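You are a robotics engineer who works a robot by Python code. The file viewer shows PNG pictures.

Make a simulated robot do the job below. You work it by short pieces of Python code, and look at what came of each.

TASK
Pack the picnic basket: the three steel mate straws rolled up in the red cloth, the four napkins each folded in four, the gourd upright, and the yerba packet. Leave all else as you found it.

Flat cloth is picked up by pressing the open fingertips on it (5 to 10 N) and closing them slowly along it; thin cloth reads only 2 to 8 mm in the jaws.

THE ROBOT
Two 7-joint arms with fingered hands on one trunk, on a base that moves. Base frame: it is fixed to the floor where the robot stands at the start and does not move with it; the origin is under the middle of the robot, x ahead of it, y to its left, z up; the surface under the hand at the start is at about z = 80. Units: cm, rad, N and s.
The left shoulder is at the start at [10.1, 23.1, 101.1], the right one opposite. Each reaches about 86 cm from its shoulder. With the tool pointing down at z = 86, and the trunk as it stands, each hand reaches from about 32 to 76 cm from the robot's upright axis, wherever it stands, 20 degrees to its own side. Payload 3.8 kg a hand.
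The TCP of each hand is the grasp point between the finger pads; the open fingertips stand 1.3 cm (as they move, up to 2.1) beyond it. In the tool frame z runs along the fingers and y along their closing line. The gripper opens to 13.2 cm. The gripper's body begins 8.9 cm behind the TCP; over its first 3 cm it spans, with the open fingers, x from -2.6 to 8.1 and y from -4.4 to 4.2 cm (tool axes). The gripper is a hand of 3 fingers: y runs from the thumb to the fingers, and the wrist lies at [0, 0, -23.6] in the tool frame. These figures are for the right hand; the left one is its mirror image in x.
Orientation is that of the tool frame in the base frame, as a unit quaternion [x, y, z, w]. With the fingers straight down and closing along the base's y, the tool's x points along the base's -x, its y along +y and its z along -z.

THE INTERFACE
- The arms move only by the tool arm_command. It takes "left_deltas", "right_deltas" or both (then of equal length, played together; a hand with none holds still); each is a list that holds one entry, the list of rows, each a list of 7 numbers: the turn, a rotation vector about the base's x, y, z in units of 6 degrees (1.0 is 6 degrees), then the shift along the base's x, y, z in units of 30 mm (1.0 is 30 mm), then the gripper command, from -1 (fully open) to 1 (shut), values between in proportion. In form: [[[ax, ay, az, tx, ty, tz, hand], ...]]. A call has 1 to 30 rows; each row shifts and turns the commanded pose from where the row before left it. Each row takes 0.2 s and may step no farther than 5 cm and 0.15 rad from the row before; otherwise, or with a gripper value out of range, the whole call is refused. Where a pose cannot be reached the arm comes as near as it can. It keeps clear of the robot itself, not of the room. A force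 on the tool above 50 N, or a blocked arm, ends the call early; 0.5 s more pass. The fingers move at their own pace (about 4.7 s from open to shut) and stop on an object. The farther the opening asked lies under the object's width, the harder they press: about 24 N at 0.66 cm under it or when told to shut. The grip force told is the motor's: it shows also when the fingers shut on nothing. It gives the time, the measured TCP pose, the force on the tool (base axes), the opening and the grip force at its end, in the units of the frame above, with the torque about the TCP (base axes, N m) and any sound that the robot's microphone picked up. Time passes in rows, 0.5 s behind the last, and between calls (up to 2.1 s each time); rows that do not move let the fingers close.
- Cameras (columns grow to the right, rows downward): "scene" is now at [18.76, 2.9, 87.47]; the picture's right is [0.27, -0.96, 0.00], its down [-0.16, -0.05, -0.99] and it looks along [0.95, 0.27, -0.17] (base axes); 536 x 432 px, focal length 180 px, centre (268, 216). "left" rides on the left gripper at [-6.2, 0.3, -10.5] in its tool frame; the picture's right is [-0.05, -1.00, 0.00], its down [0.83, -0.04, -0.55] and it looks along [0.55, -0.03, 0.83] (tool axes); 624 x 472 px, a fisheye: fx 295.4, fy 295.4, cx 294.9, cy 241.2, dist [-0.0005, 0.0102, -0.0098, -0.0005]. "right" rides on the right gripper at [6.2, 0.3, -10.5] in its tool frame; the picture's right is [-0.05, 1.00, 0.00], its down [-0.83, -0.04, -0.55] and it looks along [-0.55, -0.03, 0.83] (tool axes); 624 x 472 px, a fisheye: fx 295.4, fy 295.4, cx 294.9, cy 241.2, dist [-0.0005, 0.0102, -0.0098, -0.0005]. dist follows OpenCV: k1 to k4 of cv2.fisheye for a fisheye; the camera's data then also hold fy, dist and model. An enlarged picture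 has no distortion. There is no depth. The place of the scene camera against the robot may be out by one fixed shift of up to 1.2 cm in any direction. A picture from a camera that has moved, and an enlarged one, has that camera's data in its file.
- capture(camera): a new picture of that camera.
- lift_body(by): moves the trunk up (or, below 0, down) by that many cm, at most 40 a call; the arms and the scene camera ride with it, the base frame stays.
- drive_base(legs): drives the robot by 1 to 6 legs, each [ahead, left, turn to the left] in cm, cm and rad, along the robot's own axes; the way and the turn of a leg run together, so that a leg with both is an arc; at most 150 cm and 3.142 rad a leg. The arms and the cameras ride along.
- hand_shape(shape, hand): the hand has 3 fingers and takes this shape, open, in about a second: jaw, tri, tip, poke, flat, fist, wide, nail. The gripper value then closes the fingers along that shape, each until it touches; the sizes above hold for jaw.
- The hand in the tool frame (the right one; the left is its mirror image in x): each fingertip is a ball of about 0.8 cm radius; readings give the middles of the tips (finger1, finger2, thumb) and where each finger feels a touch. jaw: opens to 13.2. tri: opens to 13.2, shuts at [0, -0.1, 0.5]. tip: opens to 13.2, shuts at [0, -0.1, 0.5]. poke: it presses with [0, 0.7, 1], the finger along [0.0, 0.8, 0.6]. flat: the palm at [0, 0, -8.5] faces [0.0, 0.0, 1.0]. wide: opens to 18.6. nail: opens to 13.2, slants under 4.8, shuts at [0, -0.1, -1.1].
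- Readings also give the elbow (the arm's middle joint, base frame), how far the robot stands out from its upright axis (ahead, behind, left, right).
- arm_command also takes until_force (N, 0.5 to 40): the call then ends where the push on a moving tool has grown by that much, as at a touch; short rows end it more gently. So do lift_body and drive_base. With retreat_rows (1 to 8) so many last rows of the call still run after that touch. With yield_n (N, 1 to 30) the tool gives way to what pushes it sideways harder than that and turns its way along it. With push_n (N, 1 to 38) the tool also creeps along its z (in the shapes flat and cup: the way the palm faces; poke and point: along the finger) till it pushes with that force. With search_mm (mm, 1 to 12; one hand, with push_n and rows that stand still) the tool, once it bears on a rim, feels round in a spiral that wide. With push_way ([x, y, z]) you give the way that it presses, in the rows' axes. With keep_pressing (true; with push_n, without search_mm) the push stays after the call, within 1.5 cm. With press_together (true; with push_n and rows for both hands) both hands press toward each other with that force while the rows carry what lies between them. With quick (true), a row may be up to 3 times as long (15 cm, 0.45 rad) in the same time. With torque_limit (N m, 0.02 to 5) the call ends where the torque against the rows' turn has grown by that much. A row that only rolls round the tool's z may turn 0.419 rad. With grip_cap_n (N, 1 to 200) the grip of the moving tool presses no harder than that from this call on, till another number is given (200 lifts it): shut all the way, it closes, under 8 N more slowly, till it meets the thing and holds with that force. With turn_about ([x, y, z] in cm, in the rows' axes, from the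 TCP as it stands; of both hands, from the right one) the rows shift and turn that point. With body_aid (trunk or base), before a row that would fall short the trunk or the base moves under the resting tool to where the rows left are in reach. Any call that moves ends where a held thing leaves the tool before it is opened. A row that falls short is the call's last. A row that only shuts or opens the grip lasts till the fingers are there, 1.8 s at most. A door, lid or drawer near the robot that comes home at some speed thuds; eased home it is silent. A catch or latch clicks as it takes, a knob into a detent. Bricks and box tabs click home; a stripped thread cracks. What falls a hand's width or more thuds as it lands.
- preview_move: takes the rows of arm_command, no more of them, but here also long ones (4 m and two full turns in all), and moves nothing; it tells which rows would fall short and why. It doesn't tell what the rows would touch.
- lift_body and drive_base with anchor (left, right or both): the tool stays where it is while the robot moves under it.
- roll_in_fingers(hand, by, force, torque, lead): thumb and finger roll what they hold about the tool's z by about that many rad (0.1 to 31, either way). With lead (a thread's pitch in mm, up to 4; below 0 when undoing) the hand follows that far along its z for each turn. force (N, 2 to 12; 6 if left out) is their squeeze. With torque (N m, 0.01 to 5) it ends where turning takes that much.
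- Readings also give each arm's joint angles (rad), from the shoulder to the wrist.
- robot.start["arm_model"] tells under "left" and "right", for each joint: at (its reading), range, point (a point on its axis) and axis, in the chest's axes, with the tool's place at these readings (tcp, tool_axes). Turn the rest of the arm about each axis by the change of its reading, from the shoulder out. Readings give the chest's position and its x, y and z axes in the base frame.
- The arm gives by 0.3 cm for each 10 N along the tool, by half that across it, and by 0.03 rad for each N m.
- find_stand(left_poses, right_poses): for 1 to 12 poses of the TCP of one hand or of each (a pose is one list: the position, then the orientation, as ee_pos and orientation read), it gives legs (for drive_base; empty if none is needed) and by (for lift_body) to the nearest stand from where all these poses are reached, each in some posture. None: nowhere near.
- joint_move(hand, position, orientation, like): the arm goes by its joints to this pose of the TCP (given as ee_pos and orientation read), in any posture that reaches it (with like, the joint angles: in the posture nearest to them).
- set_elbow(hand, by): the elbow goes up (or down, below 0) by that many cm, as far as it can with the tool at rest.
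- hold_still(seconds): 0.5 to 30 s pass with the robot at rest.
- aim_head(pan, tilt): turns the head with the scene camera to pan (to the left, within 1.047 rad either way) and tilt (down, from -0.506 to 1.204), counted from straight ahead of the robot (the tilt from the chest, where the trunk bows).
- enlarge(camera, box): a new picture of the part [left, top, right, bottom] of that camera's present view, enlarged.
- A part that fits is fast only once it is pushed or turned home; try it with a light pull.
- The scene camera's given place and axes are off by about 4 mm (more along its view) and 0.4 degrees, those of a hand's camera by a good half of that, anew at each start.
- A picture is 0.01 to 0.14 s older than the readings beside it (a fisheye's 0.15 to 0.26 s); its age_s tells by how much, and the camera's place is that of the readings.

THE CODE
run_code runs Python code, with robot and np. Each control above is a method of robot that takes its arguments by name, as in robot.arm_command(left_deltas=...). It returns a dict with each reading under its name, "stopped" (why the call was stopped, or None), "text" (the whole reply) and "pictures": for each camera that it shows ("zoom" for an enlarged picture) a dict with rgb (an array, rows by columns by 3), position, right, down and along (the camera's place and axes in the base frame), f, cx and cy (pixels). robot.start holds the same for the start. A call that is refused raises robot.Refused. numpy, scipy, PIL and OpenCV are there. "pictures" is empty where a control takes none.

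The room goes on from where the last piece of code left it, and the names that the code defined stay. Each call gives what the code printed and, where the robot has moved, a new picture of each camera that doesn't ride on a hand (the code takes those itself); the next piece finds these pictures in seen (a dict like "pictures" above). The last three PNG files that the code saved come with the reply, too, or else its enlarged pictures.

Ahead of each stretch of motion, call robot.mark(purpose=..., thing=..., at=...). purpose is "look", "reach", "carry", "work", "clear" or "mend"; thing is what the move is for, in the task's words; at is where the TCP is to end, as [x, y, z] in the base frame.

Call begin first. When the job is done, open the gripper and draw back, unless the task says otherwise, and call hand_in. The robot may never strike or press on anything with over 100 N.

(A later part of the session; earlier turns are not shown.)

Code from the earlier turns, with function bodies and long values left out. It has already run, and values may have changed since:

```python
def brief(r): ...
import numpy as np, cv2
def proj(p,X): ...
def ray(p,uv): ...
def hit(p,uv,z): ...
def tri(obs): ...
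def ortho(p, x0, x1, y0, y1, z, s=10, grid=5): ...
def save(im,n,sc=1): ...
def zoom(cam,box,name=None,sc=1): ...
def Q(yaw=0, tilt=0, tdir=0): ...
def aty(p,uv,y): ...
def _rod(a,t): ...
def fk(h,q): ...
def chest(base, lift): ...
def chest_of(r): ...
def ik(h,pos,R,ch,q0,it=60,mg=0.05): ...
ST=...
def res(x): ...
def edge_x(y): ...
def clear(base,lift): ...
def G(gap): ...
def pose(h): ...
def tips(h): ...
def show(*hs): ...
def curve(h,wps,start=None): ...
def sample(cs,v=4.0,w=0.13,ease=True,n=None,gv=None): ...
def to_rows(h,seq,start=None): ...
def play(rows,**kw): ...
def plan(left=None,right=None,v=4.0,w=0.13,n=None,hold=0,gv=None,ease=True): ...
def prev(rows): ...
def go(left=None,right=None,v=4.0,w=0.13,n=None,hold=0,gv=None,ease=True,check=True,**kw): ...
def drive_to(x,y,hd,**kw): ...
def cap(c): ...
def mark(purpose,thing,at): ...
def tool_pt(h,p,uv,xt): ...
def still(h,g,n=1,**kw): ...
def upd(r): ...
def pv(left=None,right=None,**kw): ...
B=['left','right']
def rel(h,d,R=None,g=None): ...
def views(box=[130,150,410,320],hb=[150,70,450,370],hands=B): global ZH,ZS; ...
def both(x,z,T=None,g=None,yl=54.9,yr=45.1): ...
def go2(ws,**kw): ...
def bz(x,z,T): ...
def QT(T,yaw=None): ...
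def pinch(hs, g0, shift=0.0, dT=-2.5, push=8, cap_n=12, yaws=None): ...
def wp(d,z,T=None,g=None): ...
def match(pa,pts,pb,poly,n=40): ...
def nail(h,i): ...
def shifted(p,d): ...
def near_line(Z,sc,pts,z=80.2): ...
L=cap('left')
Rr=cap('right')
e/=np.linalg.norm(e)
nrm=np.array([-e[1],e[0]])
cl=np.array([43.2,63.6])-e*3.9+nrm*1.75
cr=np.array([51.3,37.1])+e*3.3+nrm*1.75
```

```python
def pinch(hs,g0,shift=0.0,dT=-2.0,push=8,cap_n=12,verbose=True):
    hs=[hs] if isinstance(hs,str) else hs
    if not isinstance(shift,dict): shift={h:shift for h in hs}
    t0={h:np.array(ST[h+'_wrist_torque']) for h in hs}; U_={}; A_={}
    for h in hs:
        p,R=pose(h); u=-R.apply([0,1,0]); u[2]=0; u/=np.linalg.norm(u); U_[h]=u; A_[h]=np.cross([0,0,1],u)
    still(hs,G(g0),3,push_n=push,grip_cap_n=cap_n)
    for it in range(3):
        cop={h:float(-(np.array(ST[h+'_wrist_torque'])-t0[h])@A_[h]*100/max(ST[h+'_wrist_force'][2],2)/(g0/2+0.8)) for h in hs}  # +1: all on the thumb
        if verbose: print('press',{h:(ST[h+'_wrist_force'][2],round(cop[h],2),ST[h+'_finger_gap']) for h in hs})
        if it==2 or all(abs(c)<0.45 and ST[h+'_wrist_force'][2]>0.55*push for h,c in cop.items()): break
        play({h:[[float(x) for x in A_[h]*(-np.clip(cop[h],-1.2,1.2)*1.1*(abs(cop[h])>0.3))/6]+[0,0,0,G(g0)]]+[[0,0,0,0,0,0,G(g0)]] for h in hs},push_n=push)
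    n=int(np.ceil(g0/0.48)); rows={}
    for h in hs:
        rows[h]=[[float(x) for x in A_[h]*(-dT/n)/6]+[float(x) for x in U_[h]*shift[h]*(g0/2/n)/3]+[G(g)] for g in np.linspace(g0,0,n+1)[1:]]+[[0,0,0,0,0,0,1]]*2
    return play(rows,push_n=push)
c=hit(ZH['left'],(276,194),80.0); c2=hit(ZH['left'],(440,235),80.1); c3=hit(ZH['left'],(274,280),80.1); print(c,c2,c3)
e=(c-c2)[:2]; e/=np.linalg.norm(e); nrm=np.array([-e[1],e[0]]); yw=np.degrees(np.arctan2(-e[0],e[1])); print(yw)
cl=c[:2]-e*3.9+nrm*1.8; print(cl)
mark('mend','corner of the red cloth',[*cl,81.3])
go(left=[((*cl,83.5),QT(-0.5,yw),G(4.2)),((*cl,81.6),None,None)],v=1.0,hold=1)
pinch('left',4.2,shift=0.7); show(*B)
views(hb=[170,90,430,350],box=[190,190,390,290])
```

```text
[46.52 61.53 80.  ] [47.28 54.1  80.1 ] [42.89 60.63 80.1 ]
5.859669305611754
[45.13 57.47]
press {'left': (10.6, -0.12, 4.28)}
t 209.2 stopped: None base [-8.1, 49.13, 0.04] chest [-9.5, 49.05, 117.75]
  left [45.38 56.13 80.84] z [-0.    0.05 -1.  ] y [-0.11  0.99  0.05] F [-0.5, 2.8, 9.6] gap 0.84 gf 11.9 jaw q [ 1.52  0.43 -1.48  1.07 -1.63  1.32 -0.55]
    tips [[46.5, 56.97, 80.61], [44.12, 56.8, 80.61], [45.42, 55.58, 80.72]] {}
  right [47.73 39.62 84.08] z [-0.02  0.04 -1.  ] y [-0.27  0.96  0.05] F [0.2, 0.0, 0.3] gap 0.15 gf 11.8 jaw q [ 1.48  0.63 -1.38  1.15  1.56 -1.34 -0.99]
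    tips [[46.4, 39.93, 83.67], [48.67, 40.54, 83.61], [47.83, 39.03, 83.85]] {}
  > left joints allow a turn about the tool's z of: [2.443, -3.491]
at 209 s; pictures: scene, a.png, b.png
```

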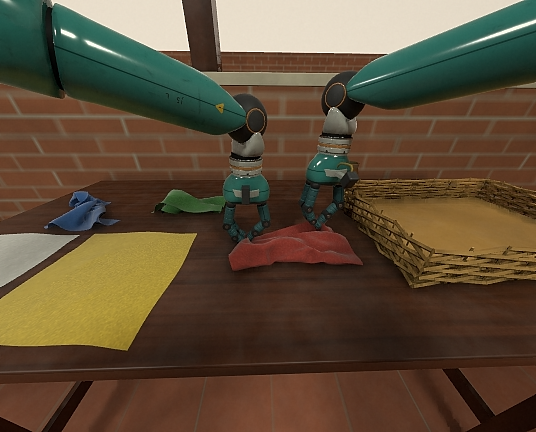

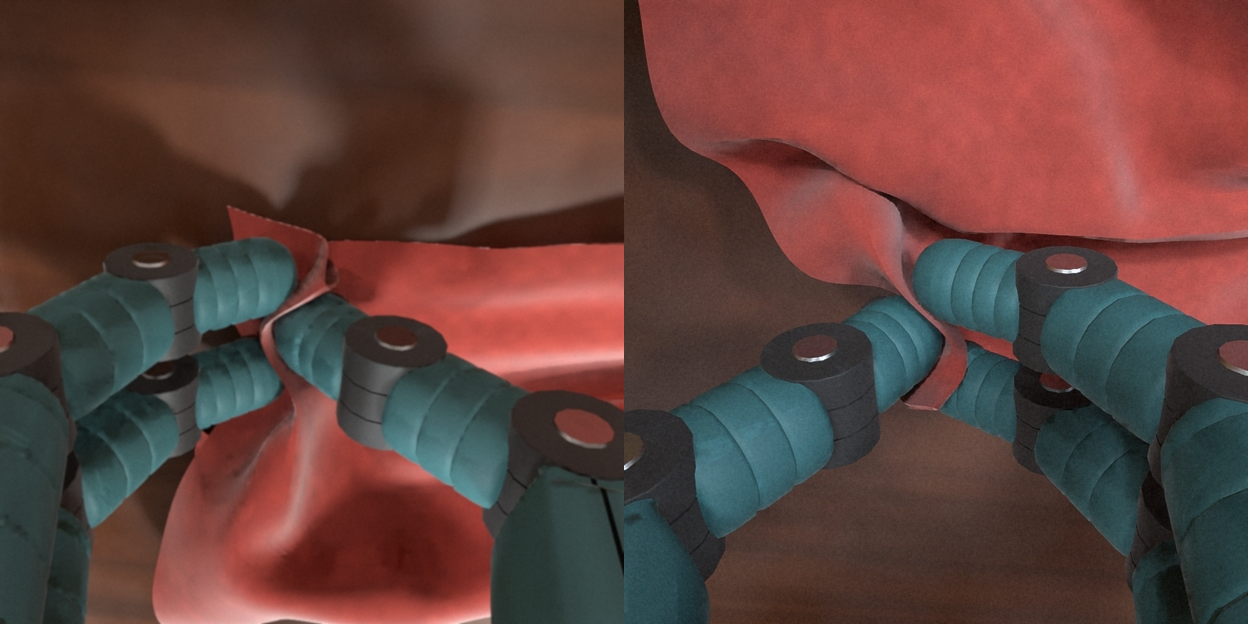

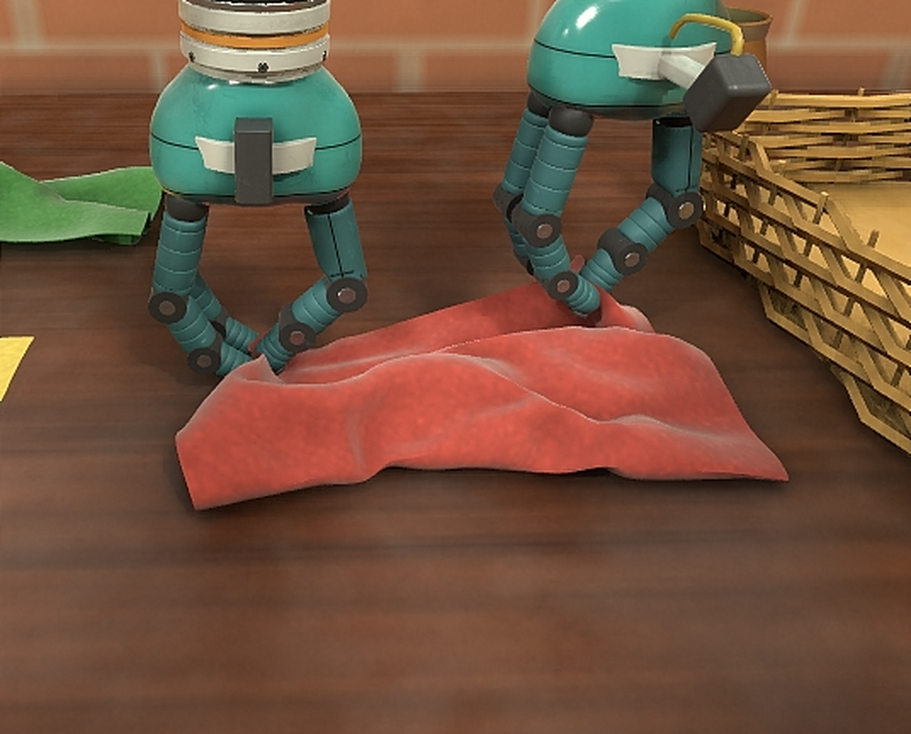

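```python
mark('mend','red cloth',[39,38.5,94])
go(left=[rel('left',[-0.5,0,2]),((41,56,87.5),QT(0,3),None),((38,55.8,92),QT(0,0),None)],right=[rel('right',[-0.5,0,1.5]),((43,38.8,89.5),QT(0,6),None),((39,38.3,93.5),QT(0,0),None)],v=1.3); show(*B)
views(hb=[100,20,500,420],box=[190,130,390,290])
```

```text
t 212.3 stopped: None base [-8.1, 49.13, 0.04] chest [-9.42, 49.03, 117.77]
  left [37.92 55.7  91.67] z [-0.  0. -1.] y [0. 1. 0.] F [0.1, -0.7, 0.2] gap 0.59 gf 12.0 jaw q [ 1.64  0.68 -1.4   1.6  -1.55  1.43 -0.36]
    tips [[39.14, 56.34, 91.41], [36.68, 56.39, 91.42], [37.9, 55.14, 91.58]] {}
  right [39.04 38.31 93.51] z [-0.  0. -1.] y [-0.  1.  0.] F [0.2, 0.8, 0.0] gap 0.15 gf 11.9 jaw q [ 1.58  0.9  -1.34  1.71  1.6  -1.47 -0.39]
    tips [[37.84, 38.94, 93.07], [40.24, 38.95, 93.12], [38.98, 37.71, 93.31]] {}
  > left joints allow a turn about the tool's z of: [2.618, -3.316]
  > right joints allow a turn about the tool's z of: [3.316, -2.618]
at 212 s; pictures: scene, a.png, b.png
```

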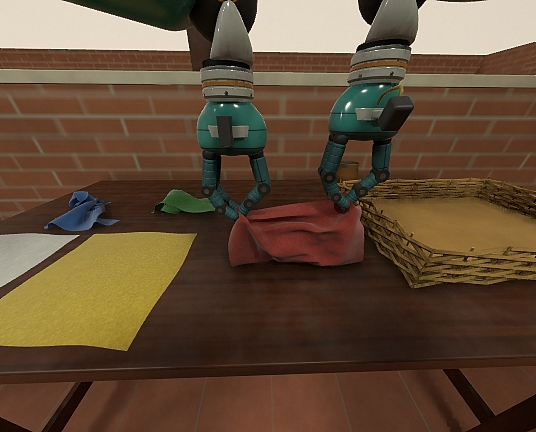

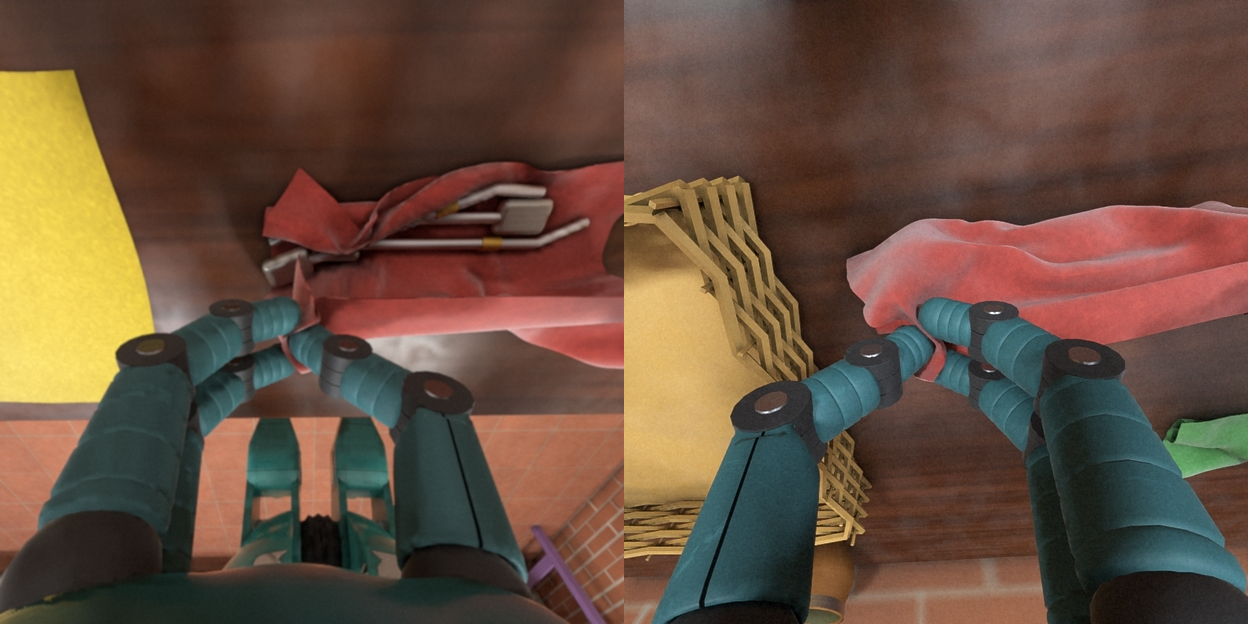

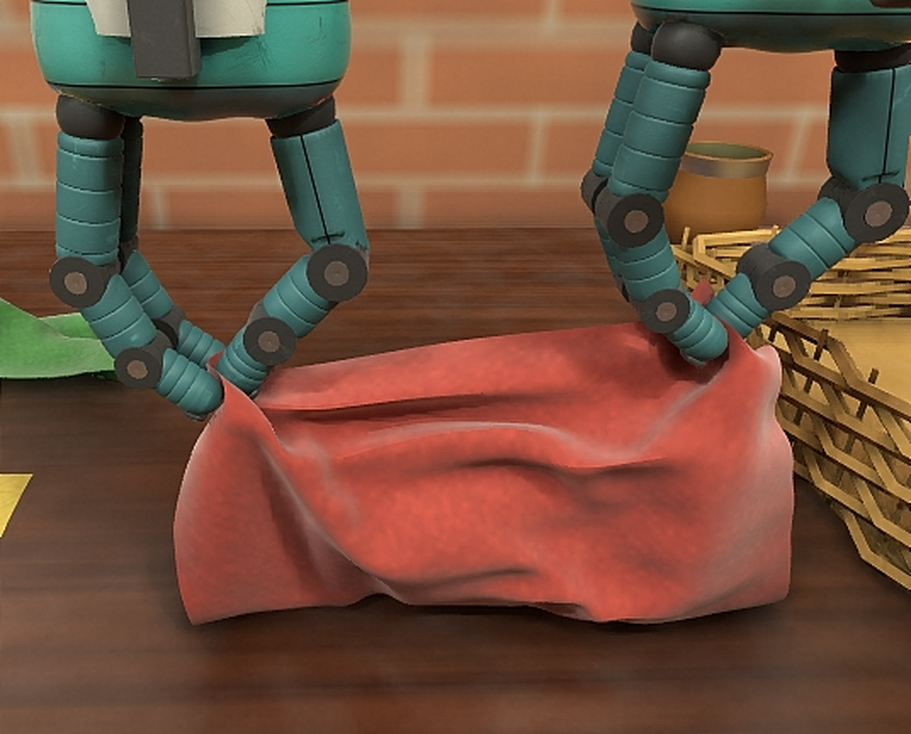

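```python
go(left=[((40.3,55.9,94.6),None,None)],right=[((41,38.3,96.6),None,None)],v=0.8); show(*B)
ZL=zoom('left',[200,90,520,330],'a.png',1.6)
ZS=zoom('scene',[190,130,390,290],'b.png',1.7)
L=cap('left'); save(ortho(L,34,56,28,66,80.4,s=28,grid=2),'c.png')
```

```text
t 213.9 stopped: None base [-8.1, 49.13, 0.04] chest [-9.42, 49.03, 117.78]
  left [40.31 55.85 94.52] z [-0.01  0.   -1.  ] y [0. 1. 0.] F [0.1, -0.7, 0.0] gap 0.59 gf 12.1 jaw q [ 1.68  0.67 -1.37  1.5  -1.5   1.48 -0.44]
    tips [[41.53, 56.49, 94.25], [39.07, 56.54, 94.27], [40.29, 55.29, 94.43]] {}
  right [41.   38.3  96.61] z [-0.  0. -1.] y [-0.  1.  0.] F [0.5, 0.7, -0.3] gap 0.15 gf 12.1 jaw q [ 1.63  0.88 -1.31  1.62  1.65 -1.52 -0.45]
    tips [[39.8, 38.93, 96.17], [42.14, 39.01, 96.11], [40.94, 37.7, 96.41]] {}
  > left joints allow a turn about the tool's z of: [2.443, -3.491]
  > right joints allow a turn about the tool's z of: [3.491, -2.443]
at 214 s; pictures: scene, a.png, b.png, c.png
```

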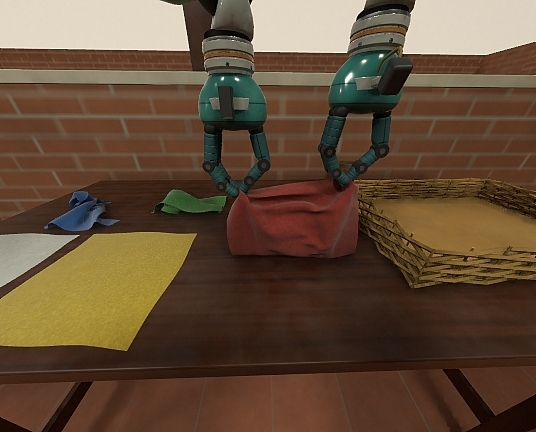

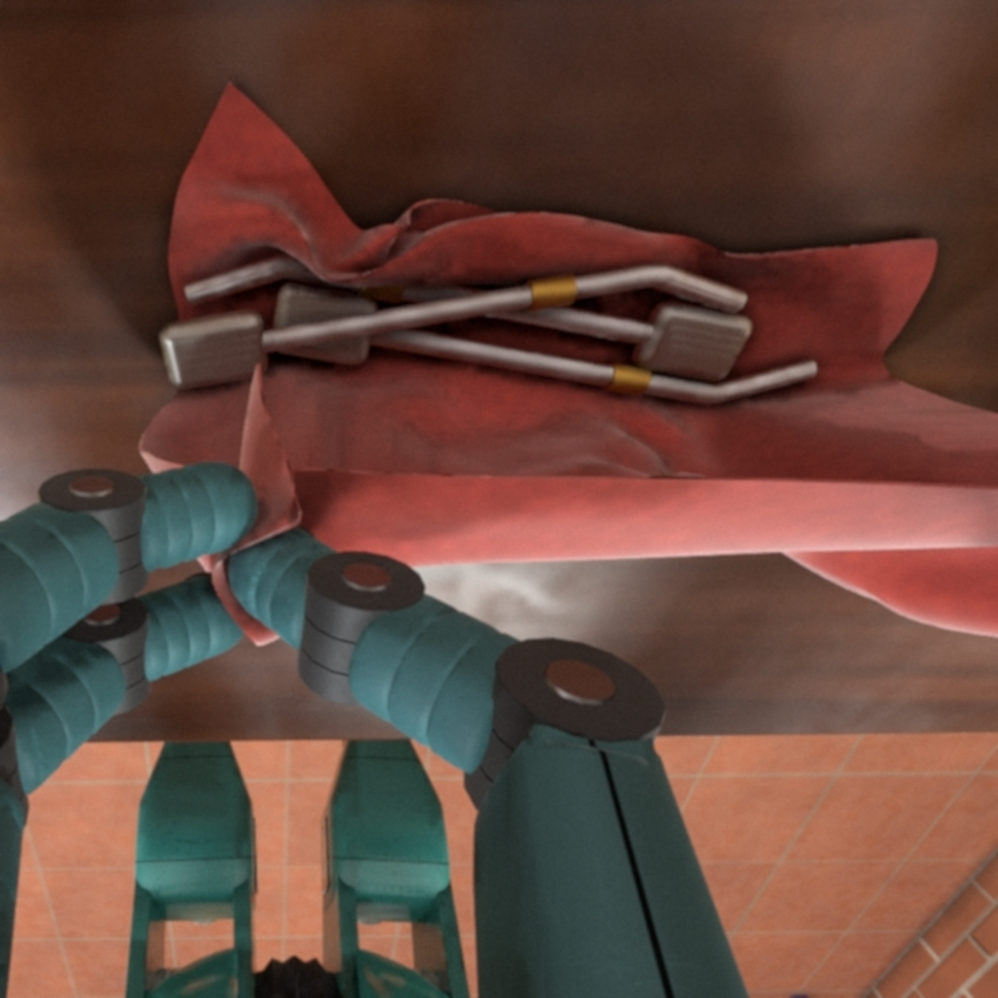

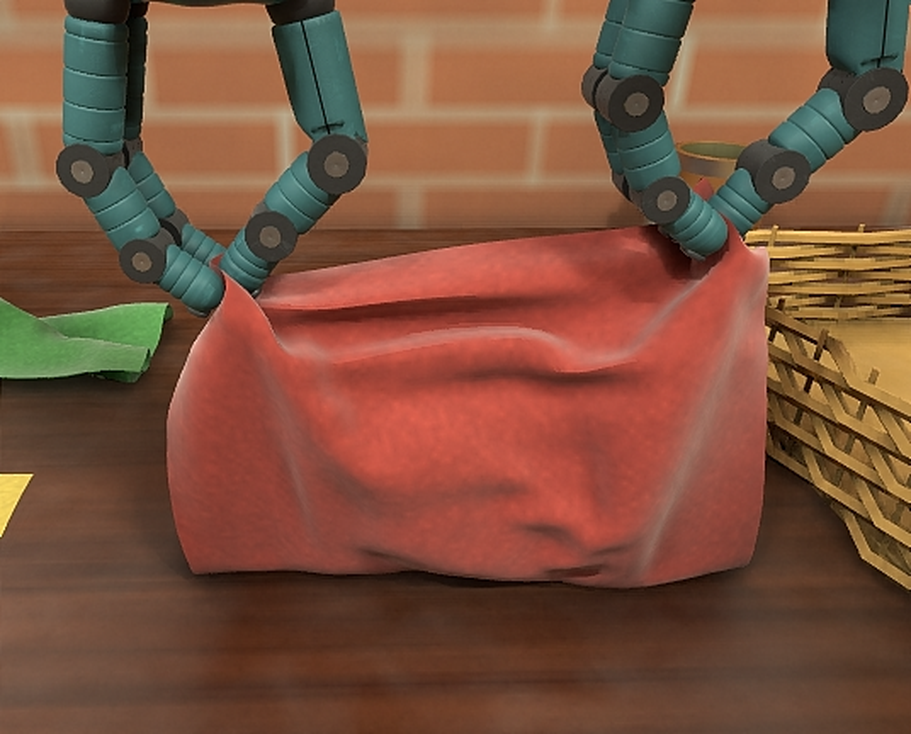

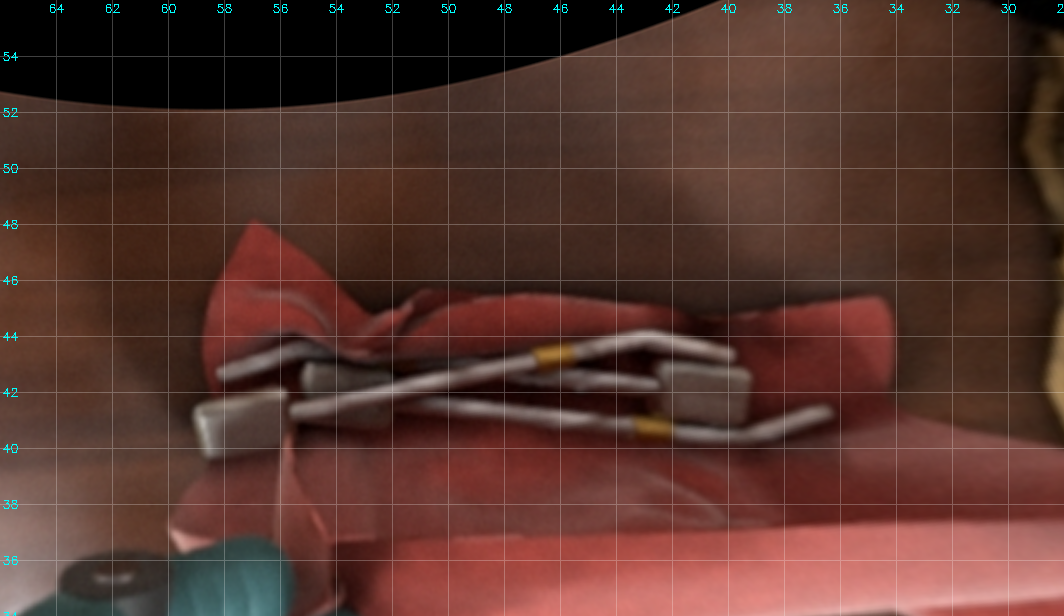

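```python
mark('mend','red cloth',[25.5,38,81.8])
wl=[((34.5,55.7,93.2),None,None),((29.3,55.5,88.5),None,None),((26.6,55.3,83.5),None,None),((26.0,55.2,81.8),None,None)]
wr=[((34.5,38,95),None,None),((28.5,37.8,89.5),None,None),((25.6,37.6,83.7),None,None),((25.0,37.5,81.8),None,None)]
print(pv(wl,wr,v=1.8))
go(left=wl,right=wr,v=1.8); show(*B)
L=cap('left'); Rr=cap('right')
save(np.hstack([L['rgb'],Rr['rgb']]),'a.png',1.2)
ZS=zoom('scene',[150,200,430,370],'b.png',1.7)
```

```text
(15, ['every row is in reach'])
t 217.6 stopped: None base [-8.1, 49.12, 0.04] chest [-9.43, 49.03, 117.78]
  left [25.95 55.24 81.92] z [ 0.  0. -1.] y [0. 1. 0.] F [0.3, -0.4, 0.4] gap 0.59 gf 12.6 jaw q [ 1.48  0.68 -1.54  1.98 -1.83  1.31  0.03]
    tips [[27.17, 55.88, 81.66], [24.71, 55.93, 81.66], [25.93, 54.68, 81.83]] {}
  right [25.   37.53 81.78] z [-0.  0. -1.] y [-0.  1.  0.] F [0.3, 0.7, 0.4] gap 0.15 gf 11.5 jaw q [ 1.34  0.93 -1.48  2.16  1.25 -1.33  0.02]
    tips [[23.8, 38.16, 81.34], [26.14, 38.24, 81.28], [24.94, 36.93, 81.58]] {}
  > left joints allow a turn about the tool's z of: [2.967, -3.316]
  > right joints allow a turn about the tool's z of: [3.316, -3.142]
at 218 s; pictures: scene, a.png, b.png
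```

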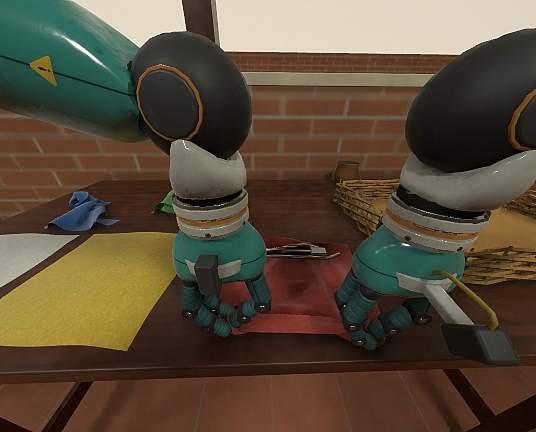

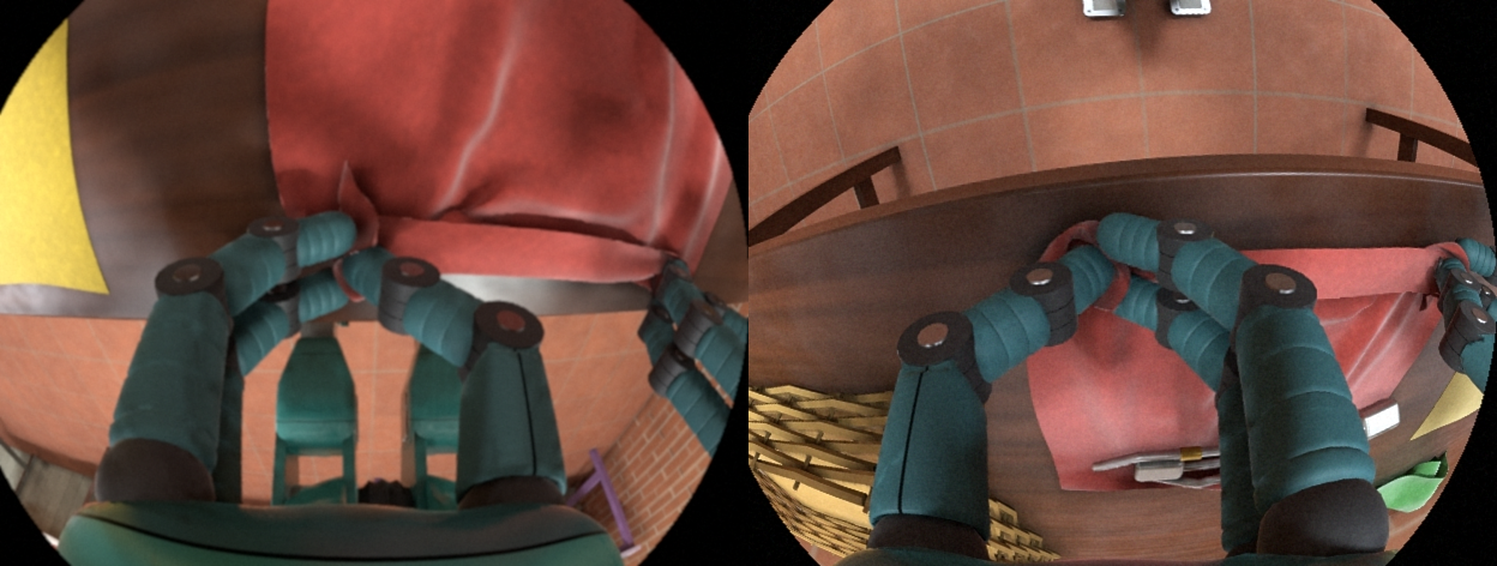

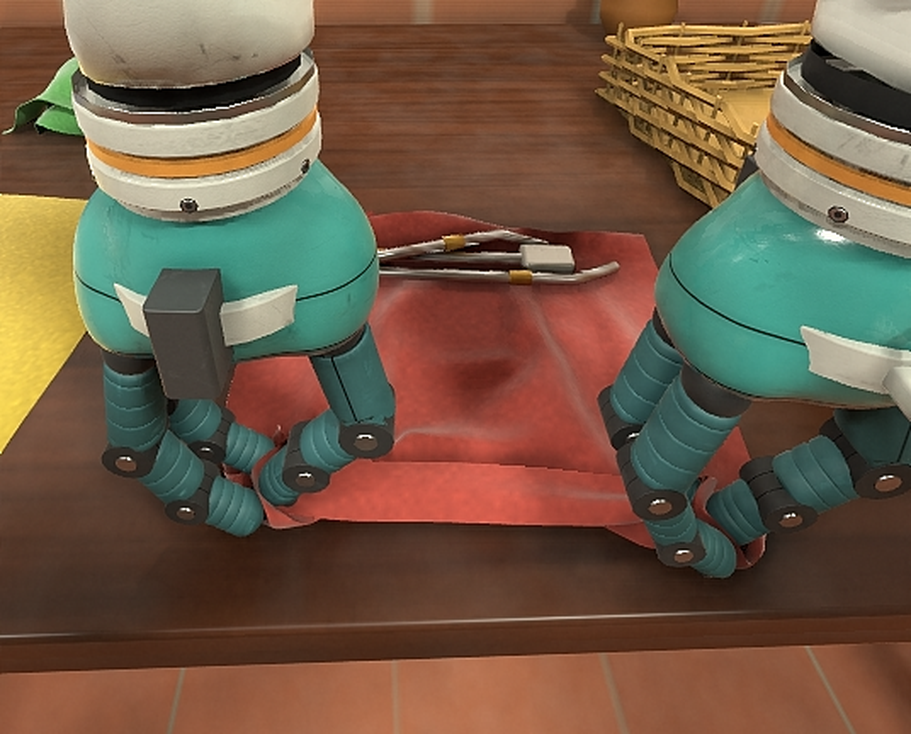

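```python
import inspect
show('left','right')
ps=cap('scene'); pl=cap('left'); pr=cap('right')
from PIL import Image
Image.fromarray(np.hstack([pl['rgb'],pr['rgb']])).save('a.png')
Image.fromarray(ps['rgb']).resize((1072,864)).save('b.png')
```

```text
t 217.6 stopped: None base [-8.1, 49.12, 0.04] chest [-9.43, 49.03, 117.78]
  left [25.95 55.24 81.92] z [ 0.  0. -1.] y [0. 1. 0.] F [0.3, -0.4, 0.4] gap 0.59 gf 12.6 jaw q [ 1.48  0.68 -1.54  1.98 -1.83  1.31  0.03]
    tips [[27.17, 55.88, 81.66], [24.71, 55.93, 81.66], [25.93, 54.68, 81.83]] {}
  right [25.   37.53 81.78] z [-0.  0. -1.] y [-0.  1.  0.] F [0.3, 0.7, 0.4] gap 0.15 gf 11.5 jaw q [ 1.34  0.93 -1.48  2.16  1.25 -1.33  0.02]
    tips [[23.8, 38.16, 81.34], [26.14, 38.24, 81.28], [24.94, 36.93, 81.58]] {}
  > left joints allow a turn about the tool's z of: [2.967, -3.316]
  > right joints allow a turn about the tool's z of: [3.316, -3.142]
at 218 s; pictures: a.png, b.png
```

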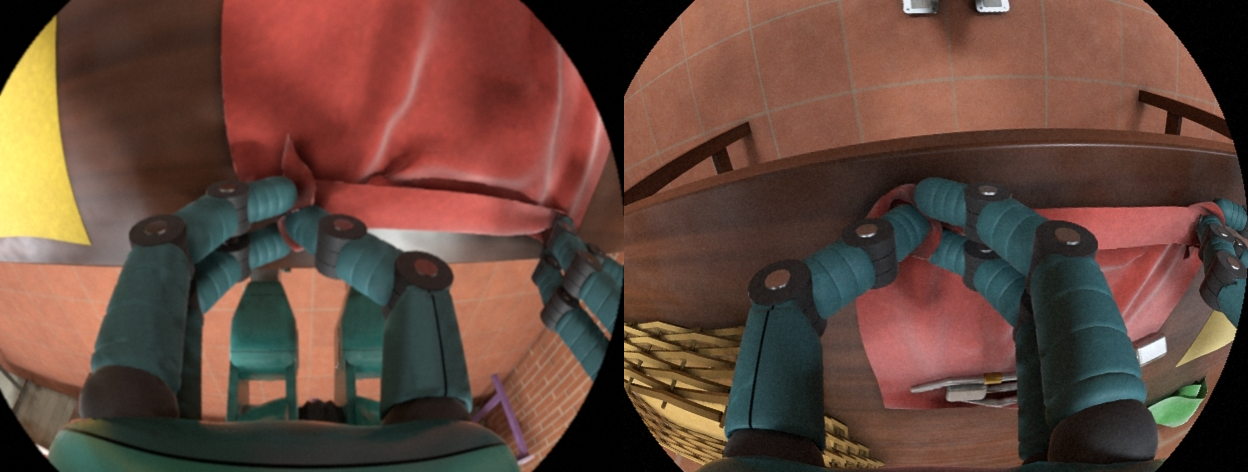

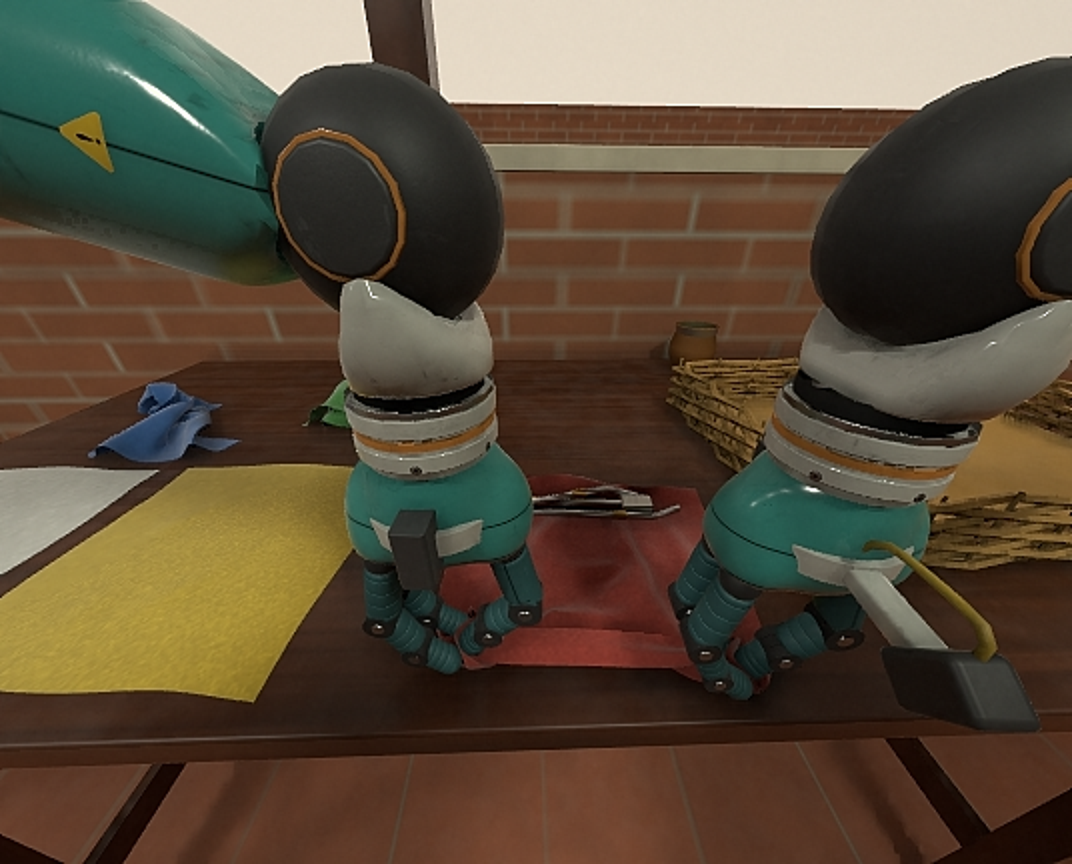

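```python
z=zoom('scene',[250,225,370,275],'a.png',1.8)
z2=zoom('right',[220,330,560,440],'b.png',1.8)
print(ps['position'],ps['along'], z['rgb'].shape)
```

```text
[ 12.68  49.88 105.38] [ 0.88  0.03 -0.48] (432, 536, 3)
at 218 s; pictures: a.png, b.png
```

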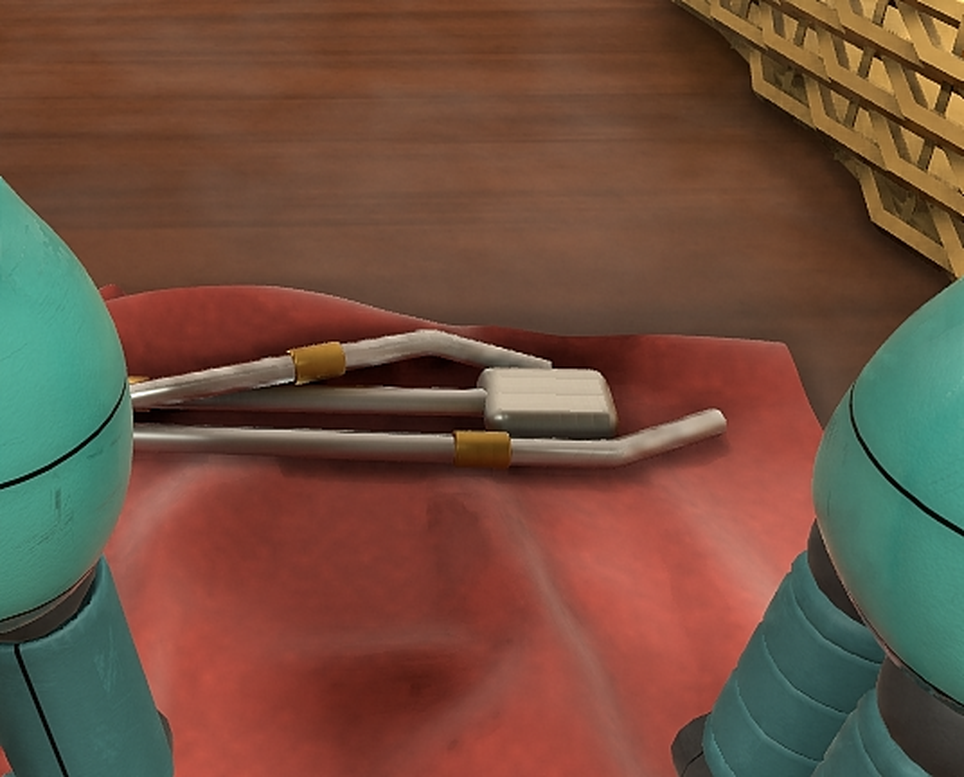

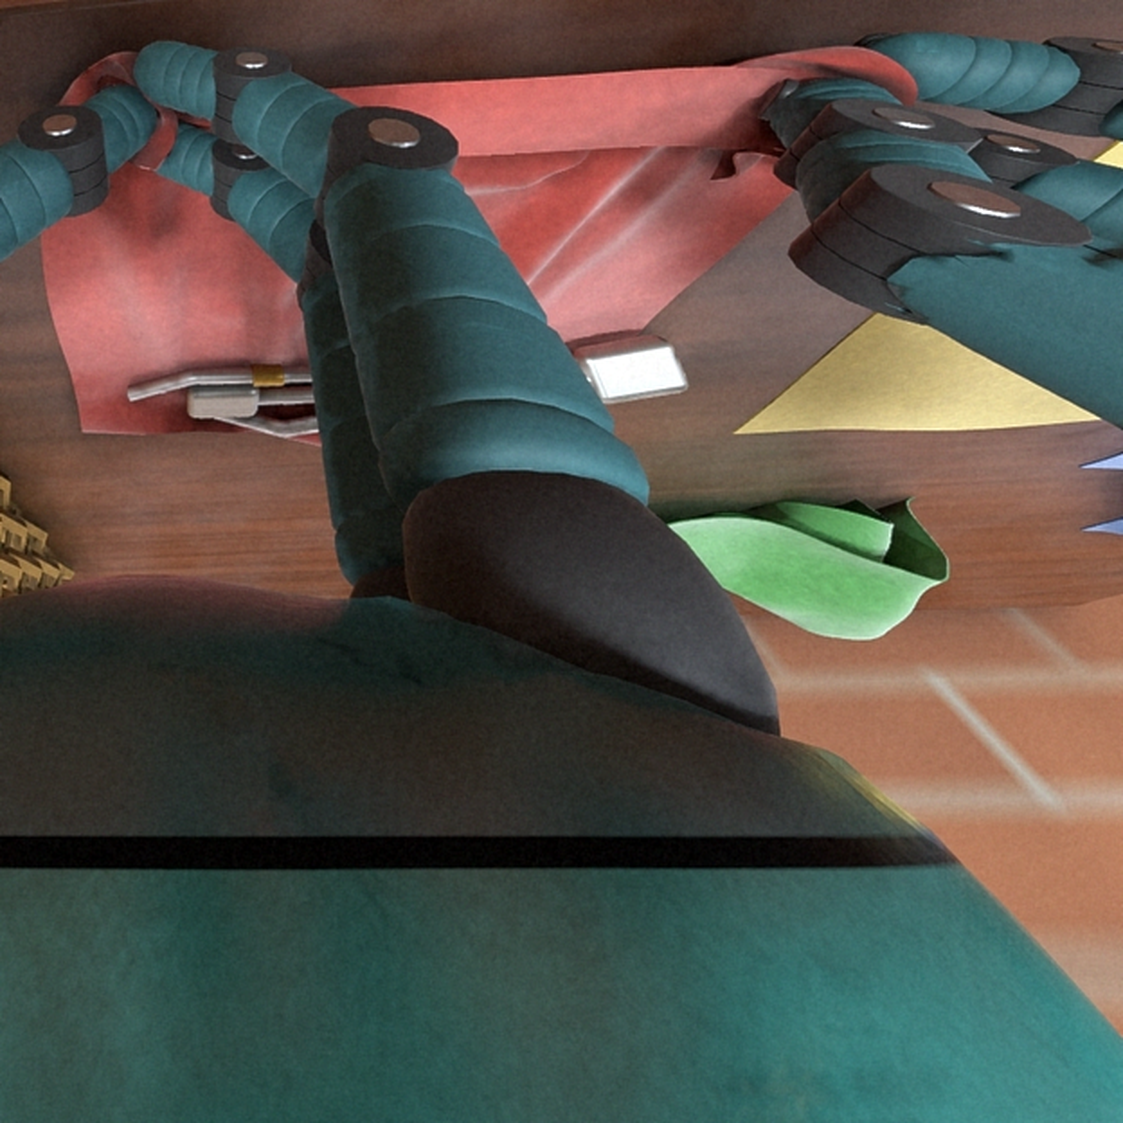

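```python
mark('clear','red cloth',[38,48,92])
r=go(left=[((25.9,57.3,81.5),None,1),((25.9,57.3,81.5),None,G(2.5)),((25.9,57.3,82.2),None,G(4.5)),((27,57.3,87),None,G(4.5)),((39,57.5,91),None,G(4.5))],
     right=[((25.0,39.2,81.5),None,1),((25.0,39.2,81.5),None,G(2.5)),((25.0,39.2,82.2),None,G(4.5)),((26.5,39.2,87),None,G(4.5)),((39,39,91),None,G(4.5))],v=3.5)
show('left','right')
pl=cap('left'); pr=cap('right'); ps=cap('scene')
save(np.hstack([pl['rgb'],pr['rgb']]),'a.png',1.3)
save(ortho(pl,20,55,28,68,80.0,s=22),'b.png')
z=zoom('scene',[180,200,380,340],'c.png',1.8)
```

```text
t 219.7 stopped: None base [-8.1, 49.12, 0.04] chest [-9.42, 49.02, 117.76]
  left [39.   57.43 90.98] z [-0.01  0.   -1.  ] y [0. 1. 0.] F [-0.3, -0.1, 0.6] gap 4.5 gf 0.0 jaw q [ 1.62  0.71 -1.4   1.58 -1.56  1.43 -0.41]
    tips [[40.24, 60.38, 90.41], [37.75, 60.51, 90.54], [38.98, 54.23, 90.64]] {}
  right [39.12 38.94 91.01] z [ 0.  0. -1.] y [-0.  1.  0.] F [0.3, -0.1, 0.2] gap 4.5 gf 0.0 jaw q [ 1.54  0.86 -1.34  1.69  1.55 -1.45 -0.38]
    tips [[37.97, 41.9, 90.54], [40.31, 41.92, 90.51], [39.19, 35.76, 90.61]] {}
  > left joints allow a turn about the tool's z of: [2.443, -3.316]
  > right joints allow a turn about the tool's z of: [3.316, -2.618]
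at 220 s; pictures: scene, a.png, b.png, c.png
```

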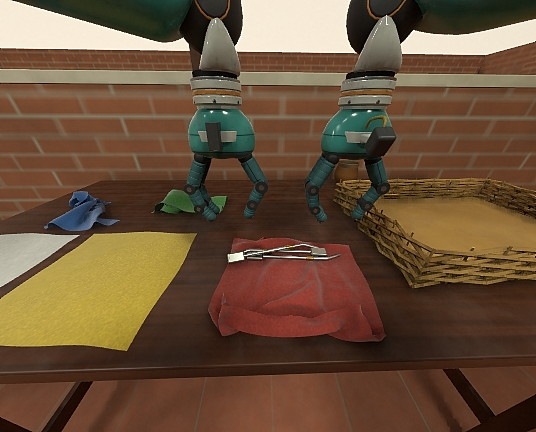

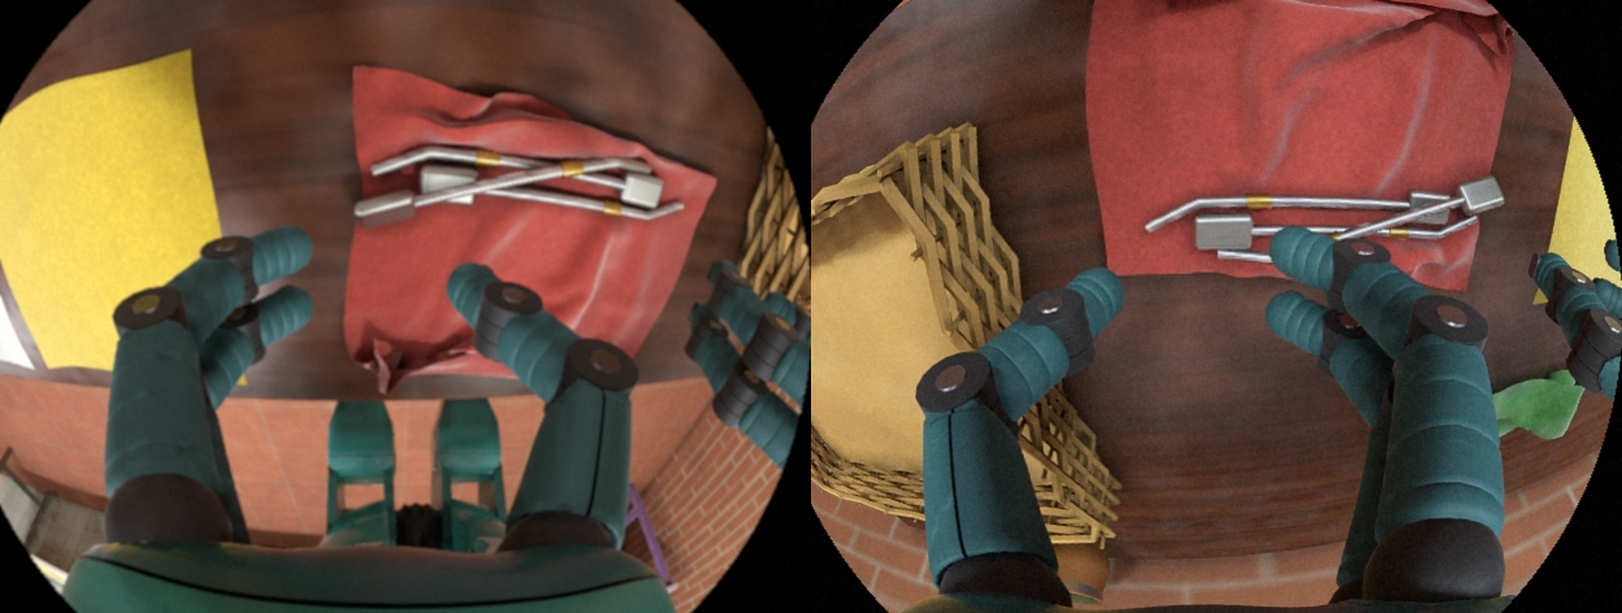

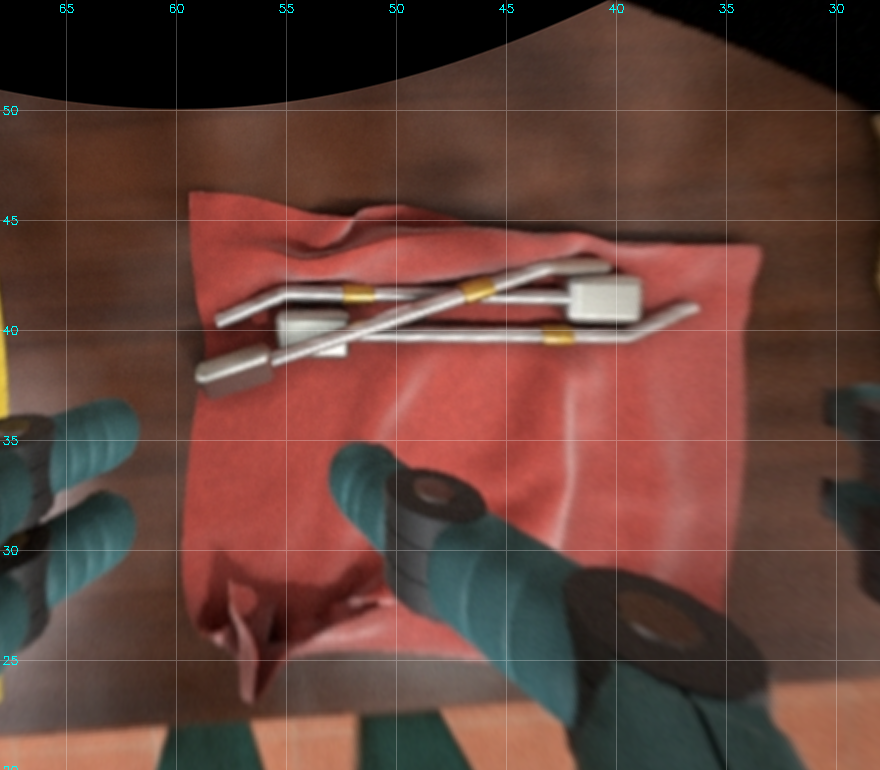

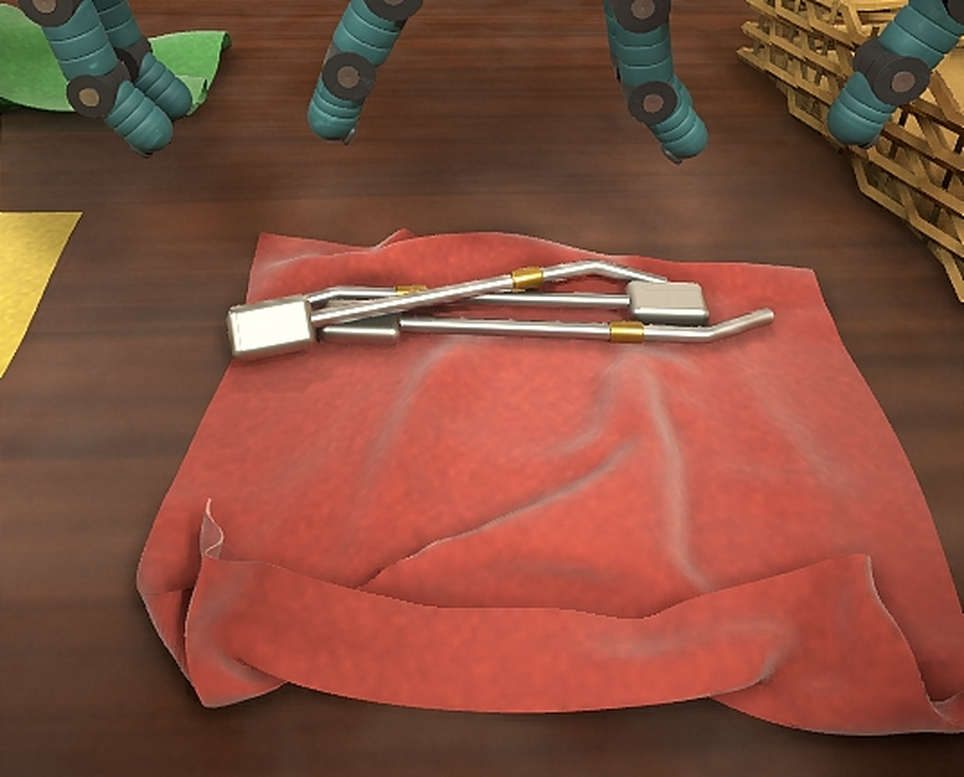

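```python
zl=zoom('left',[250,70,400,220]); zr=zoom('right',[240,110,400,230]); zr2=zoom('right',[420,90,560,230]); zl2=zoom('left',[430,90,570,220])
print(zl['rgb'].shape,zr['rgb'].shape,zr2['rgb'].shape,zl2['rgb'].shape)
save(np.hstack([zl['rgb'],zr2['rgb']]),'a.png'); save(np.hstack([zl2['rgb'],zr['rgb']]),'b.png')
save(ortho(pr,20,55,28,68,80.5,s=22),'c.png')
```

```text
(624, 624, 3) (624, 624, 3) (624, 624, 3) (624, 624, 3)
at 220 s; pictures: a.png, b.png, c.png
```

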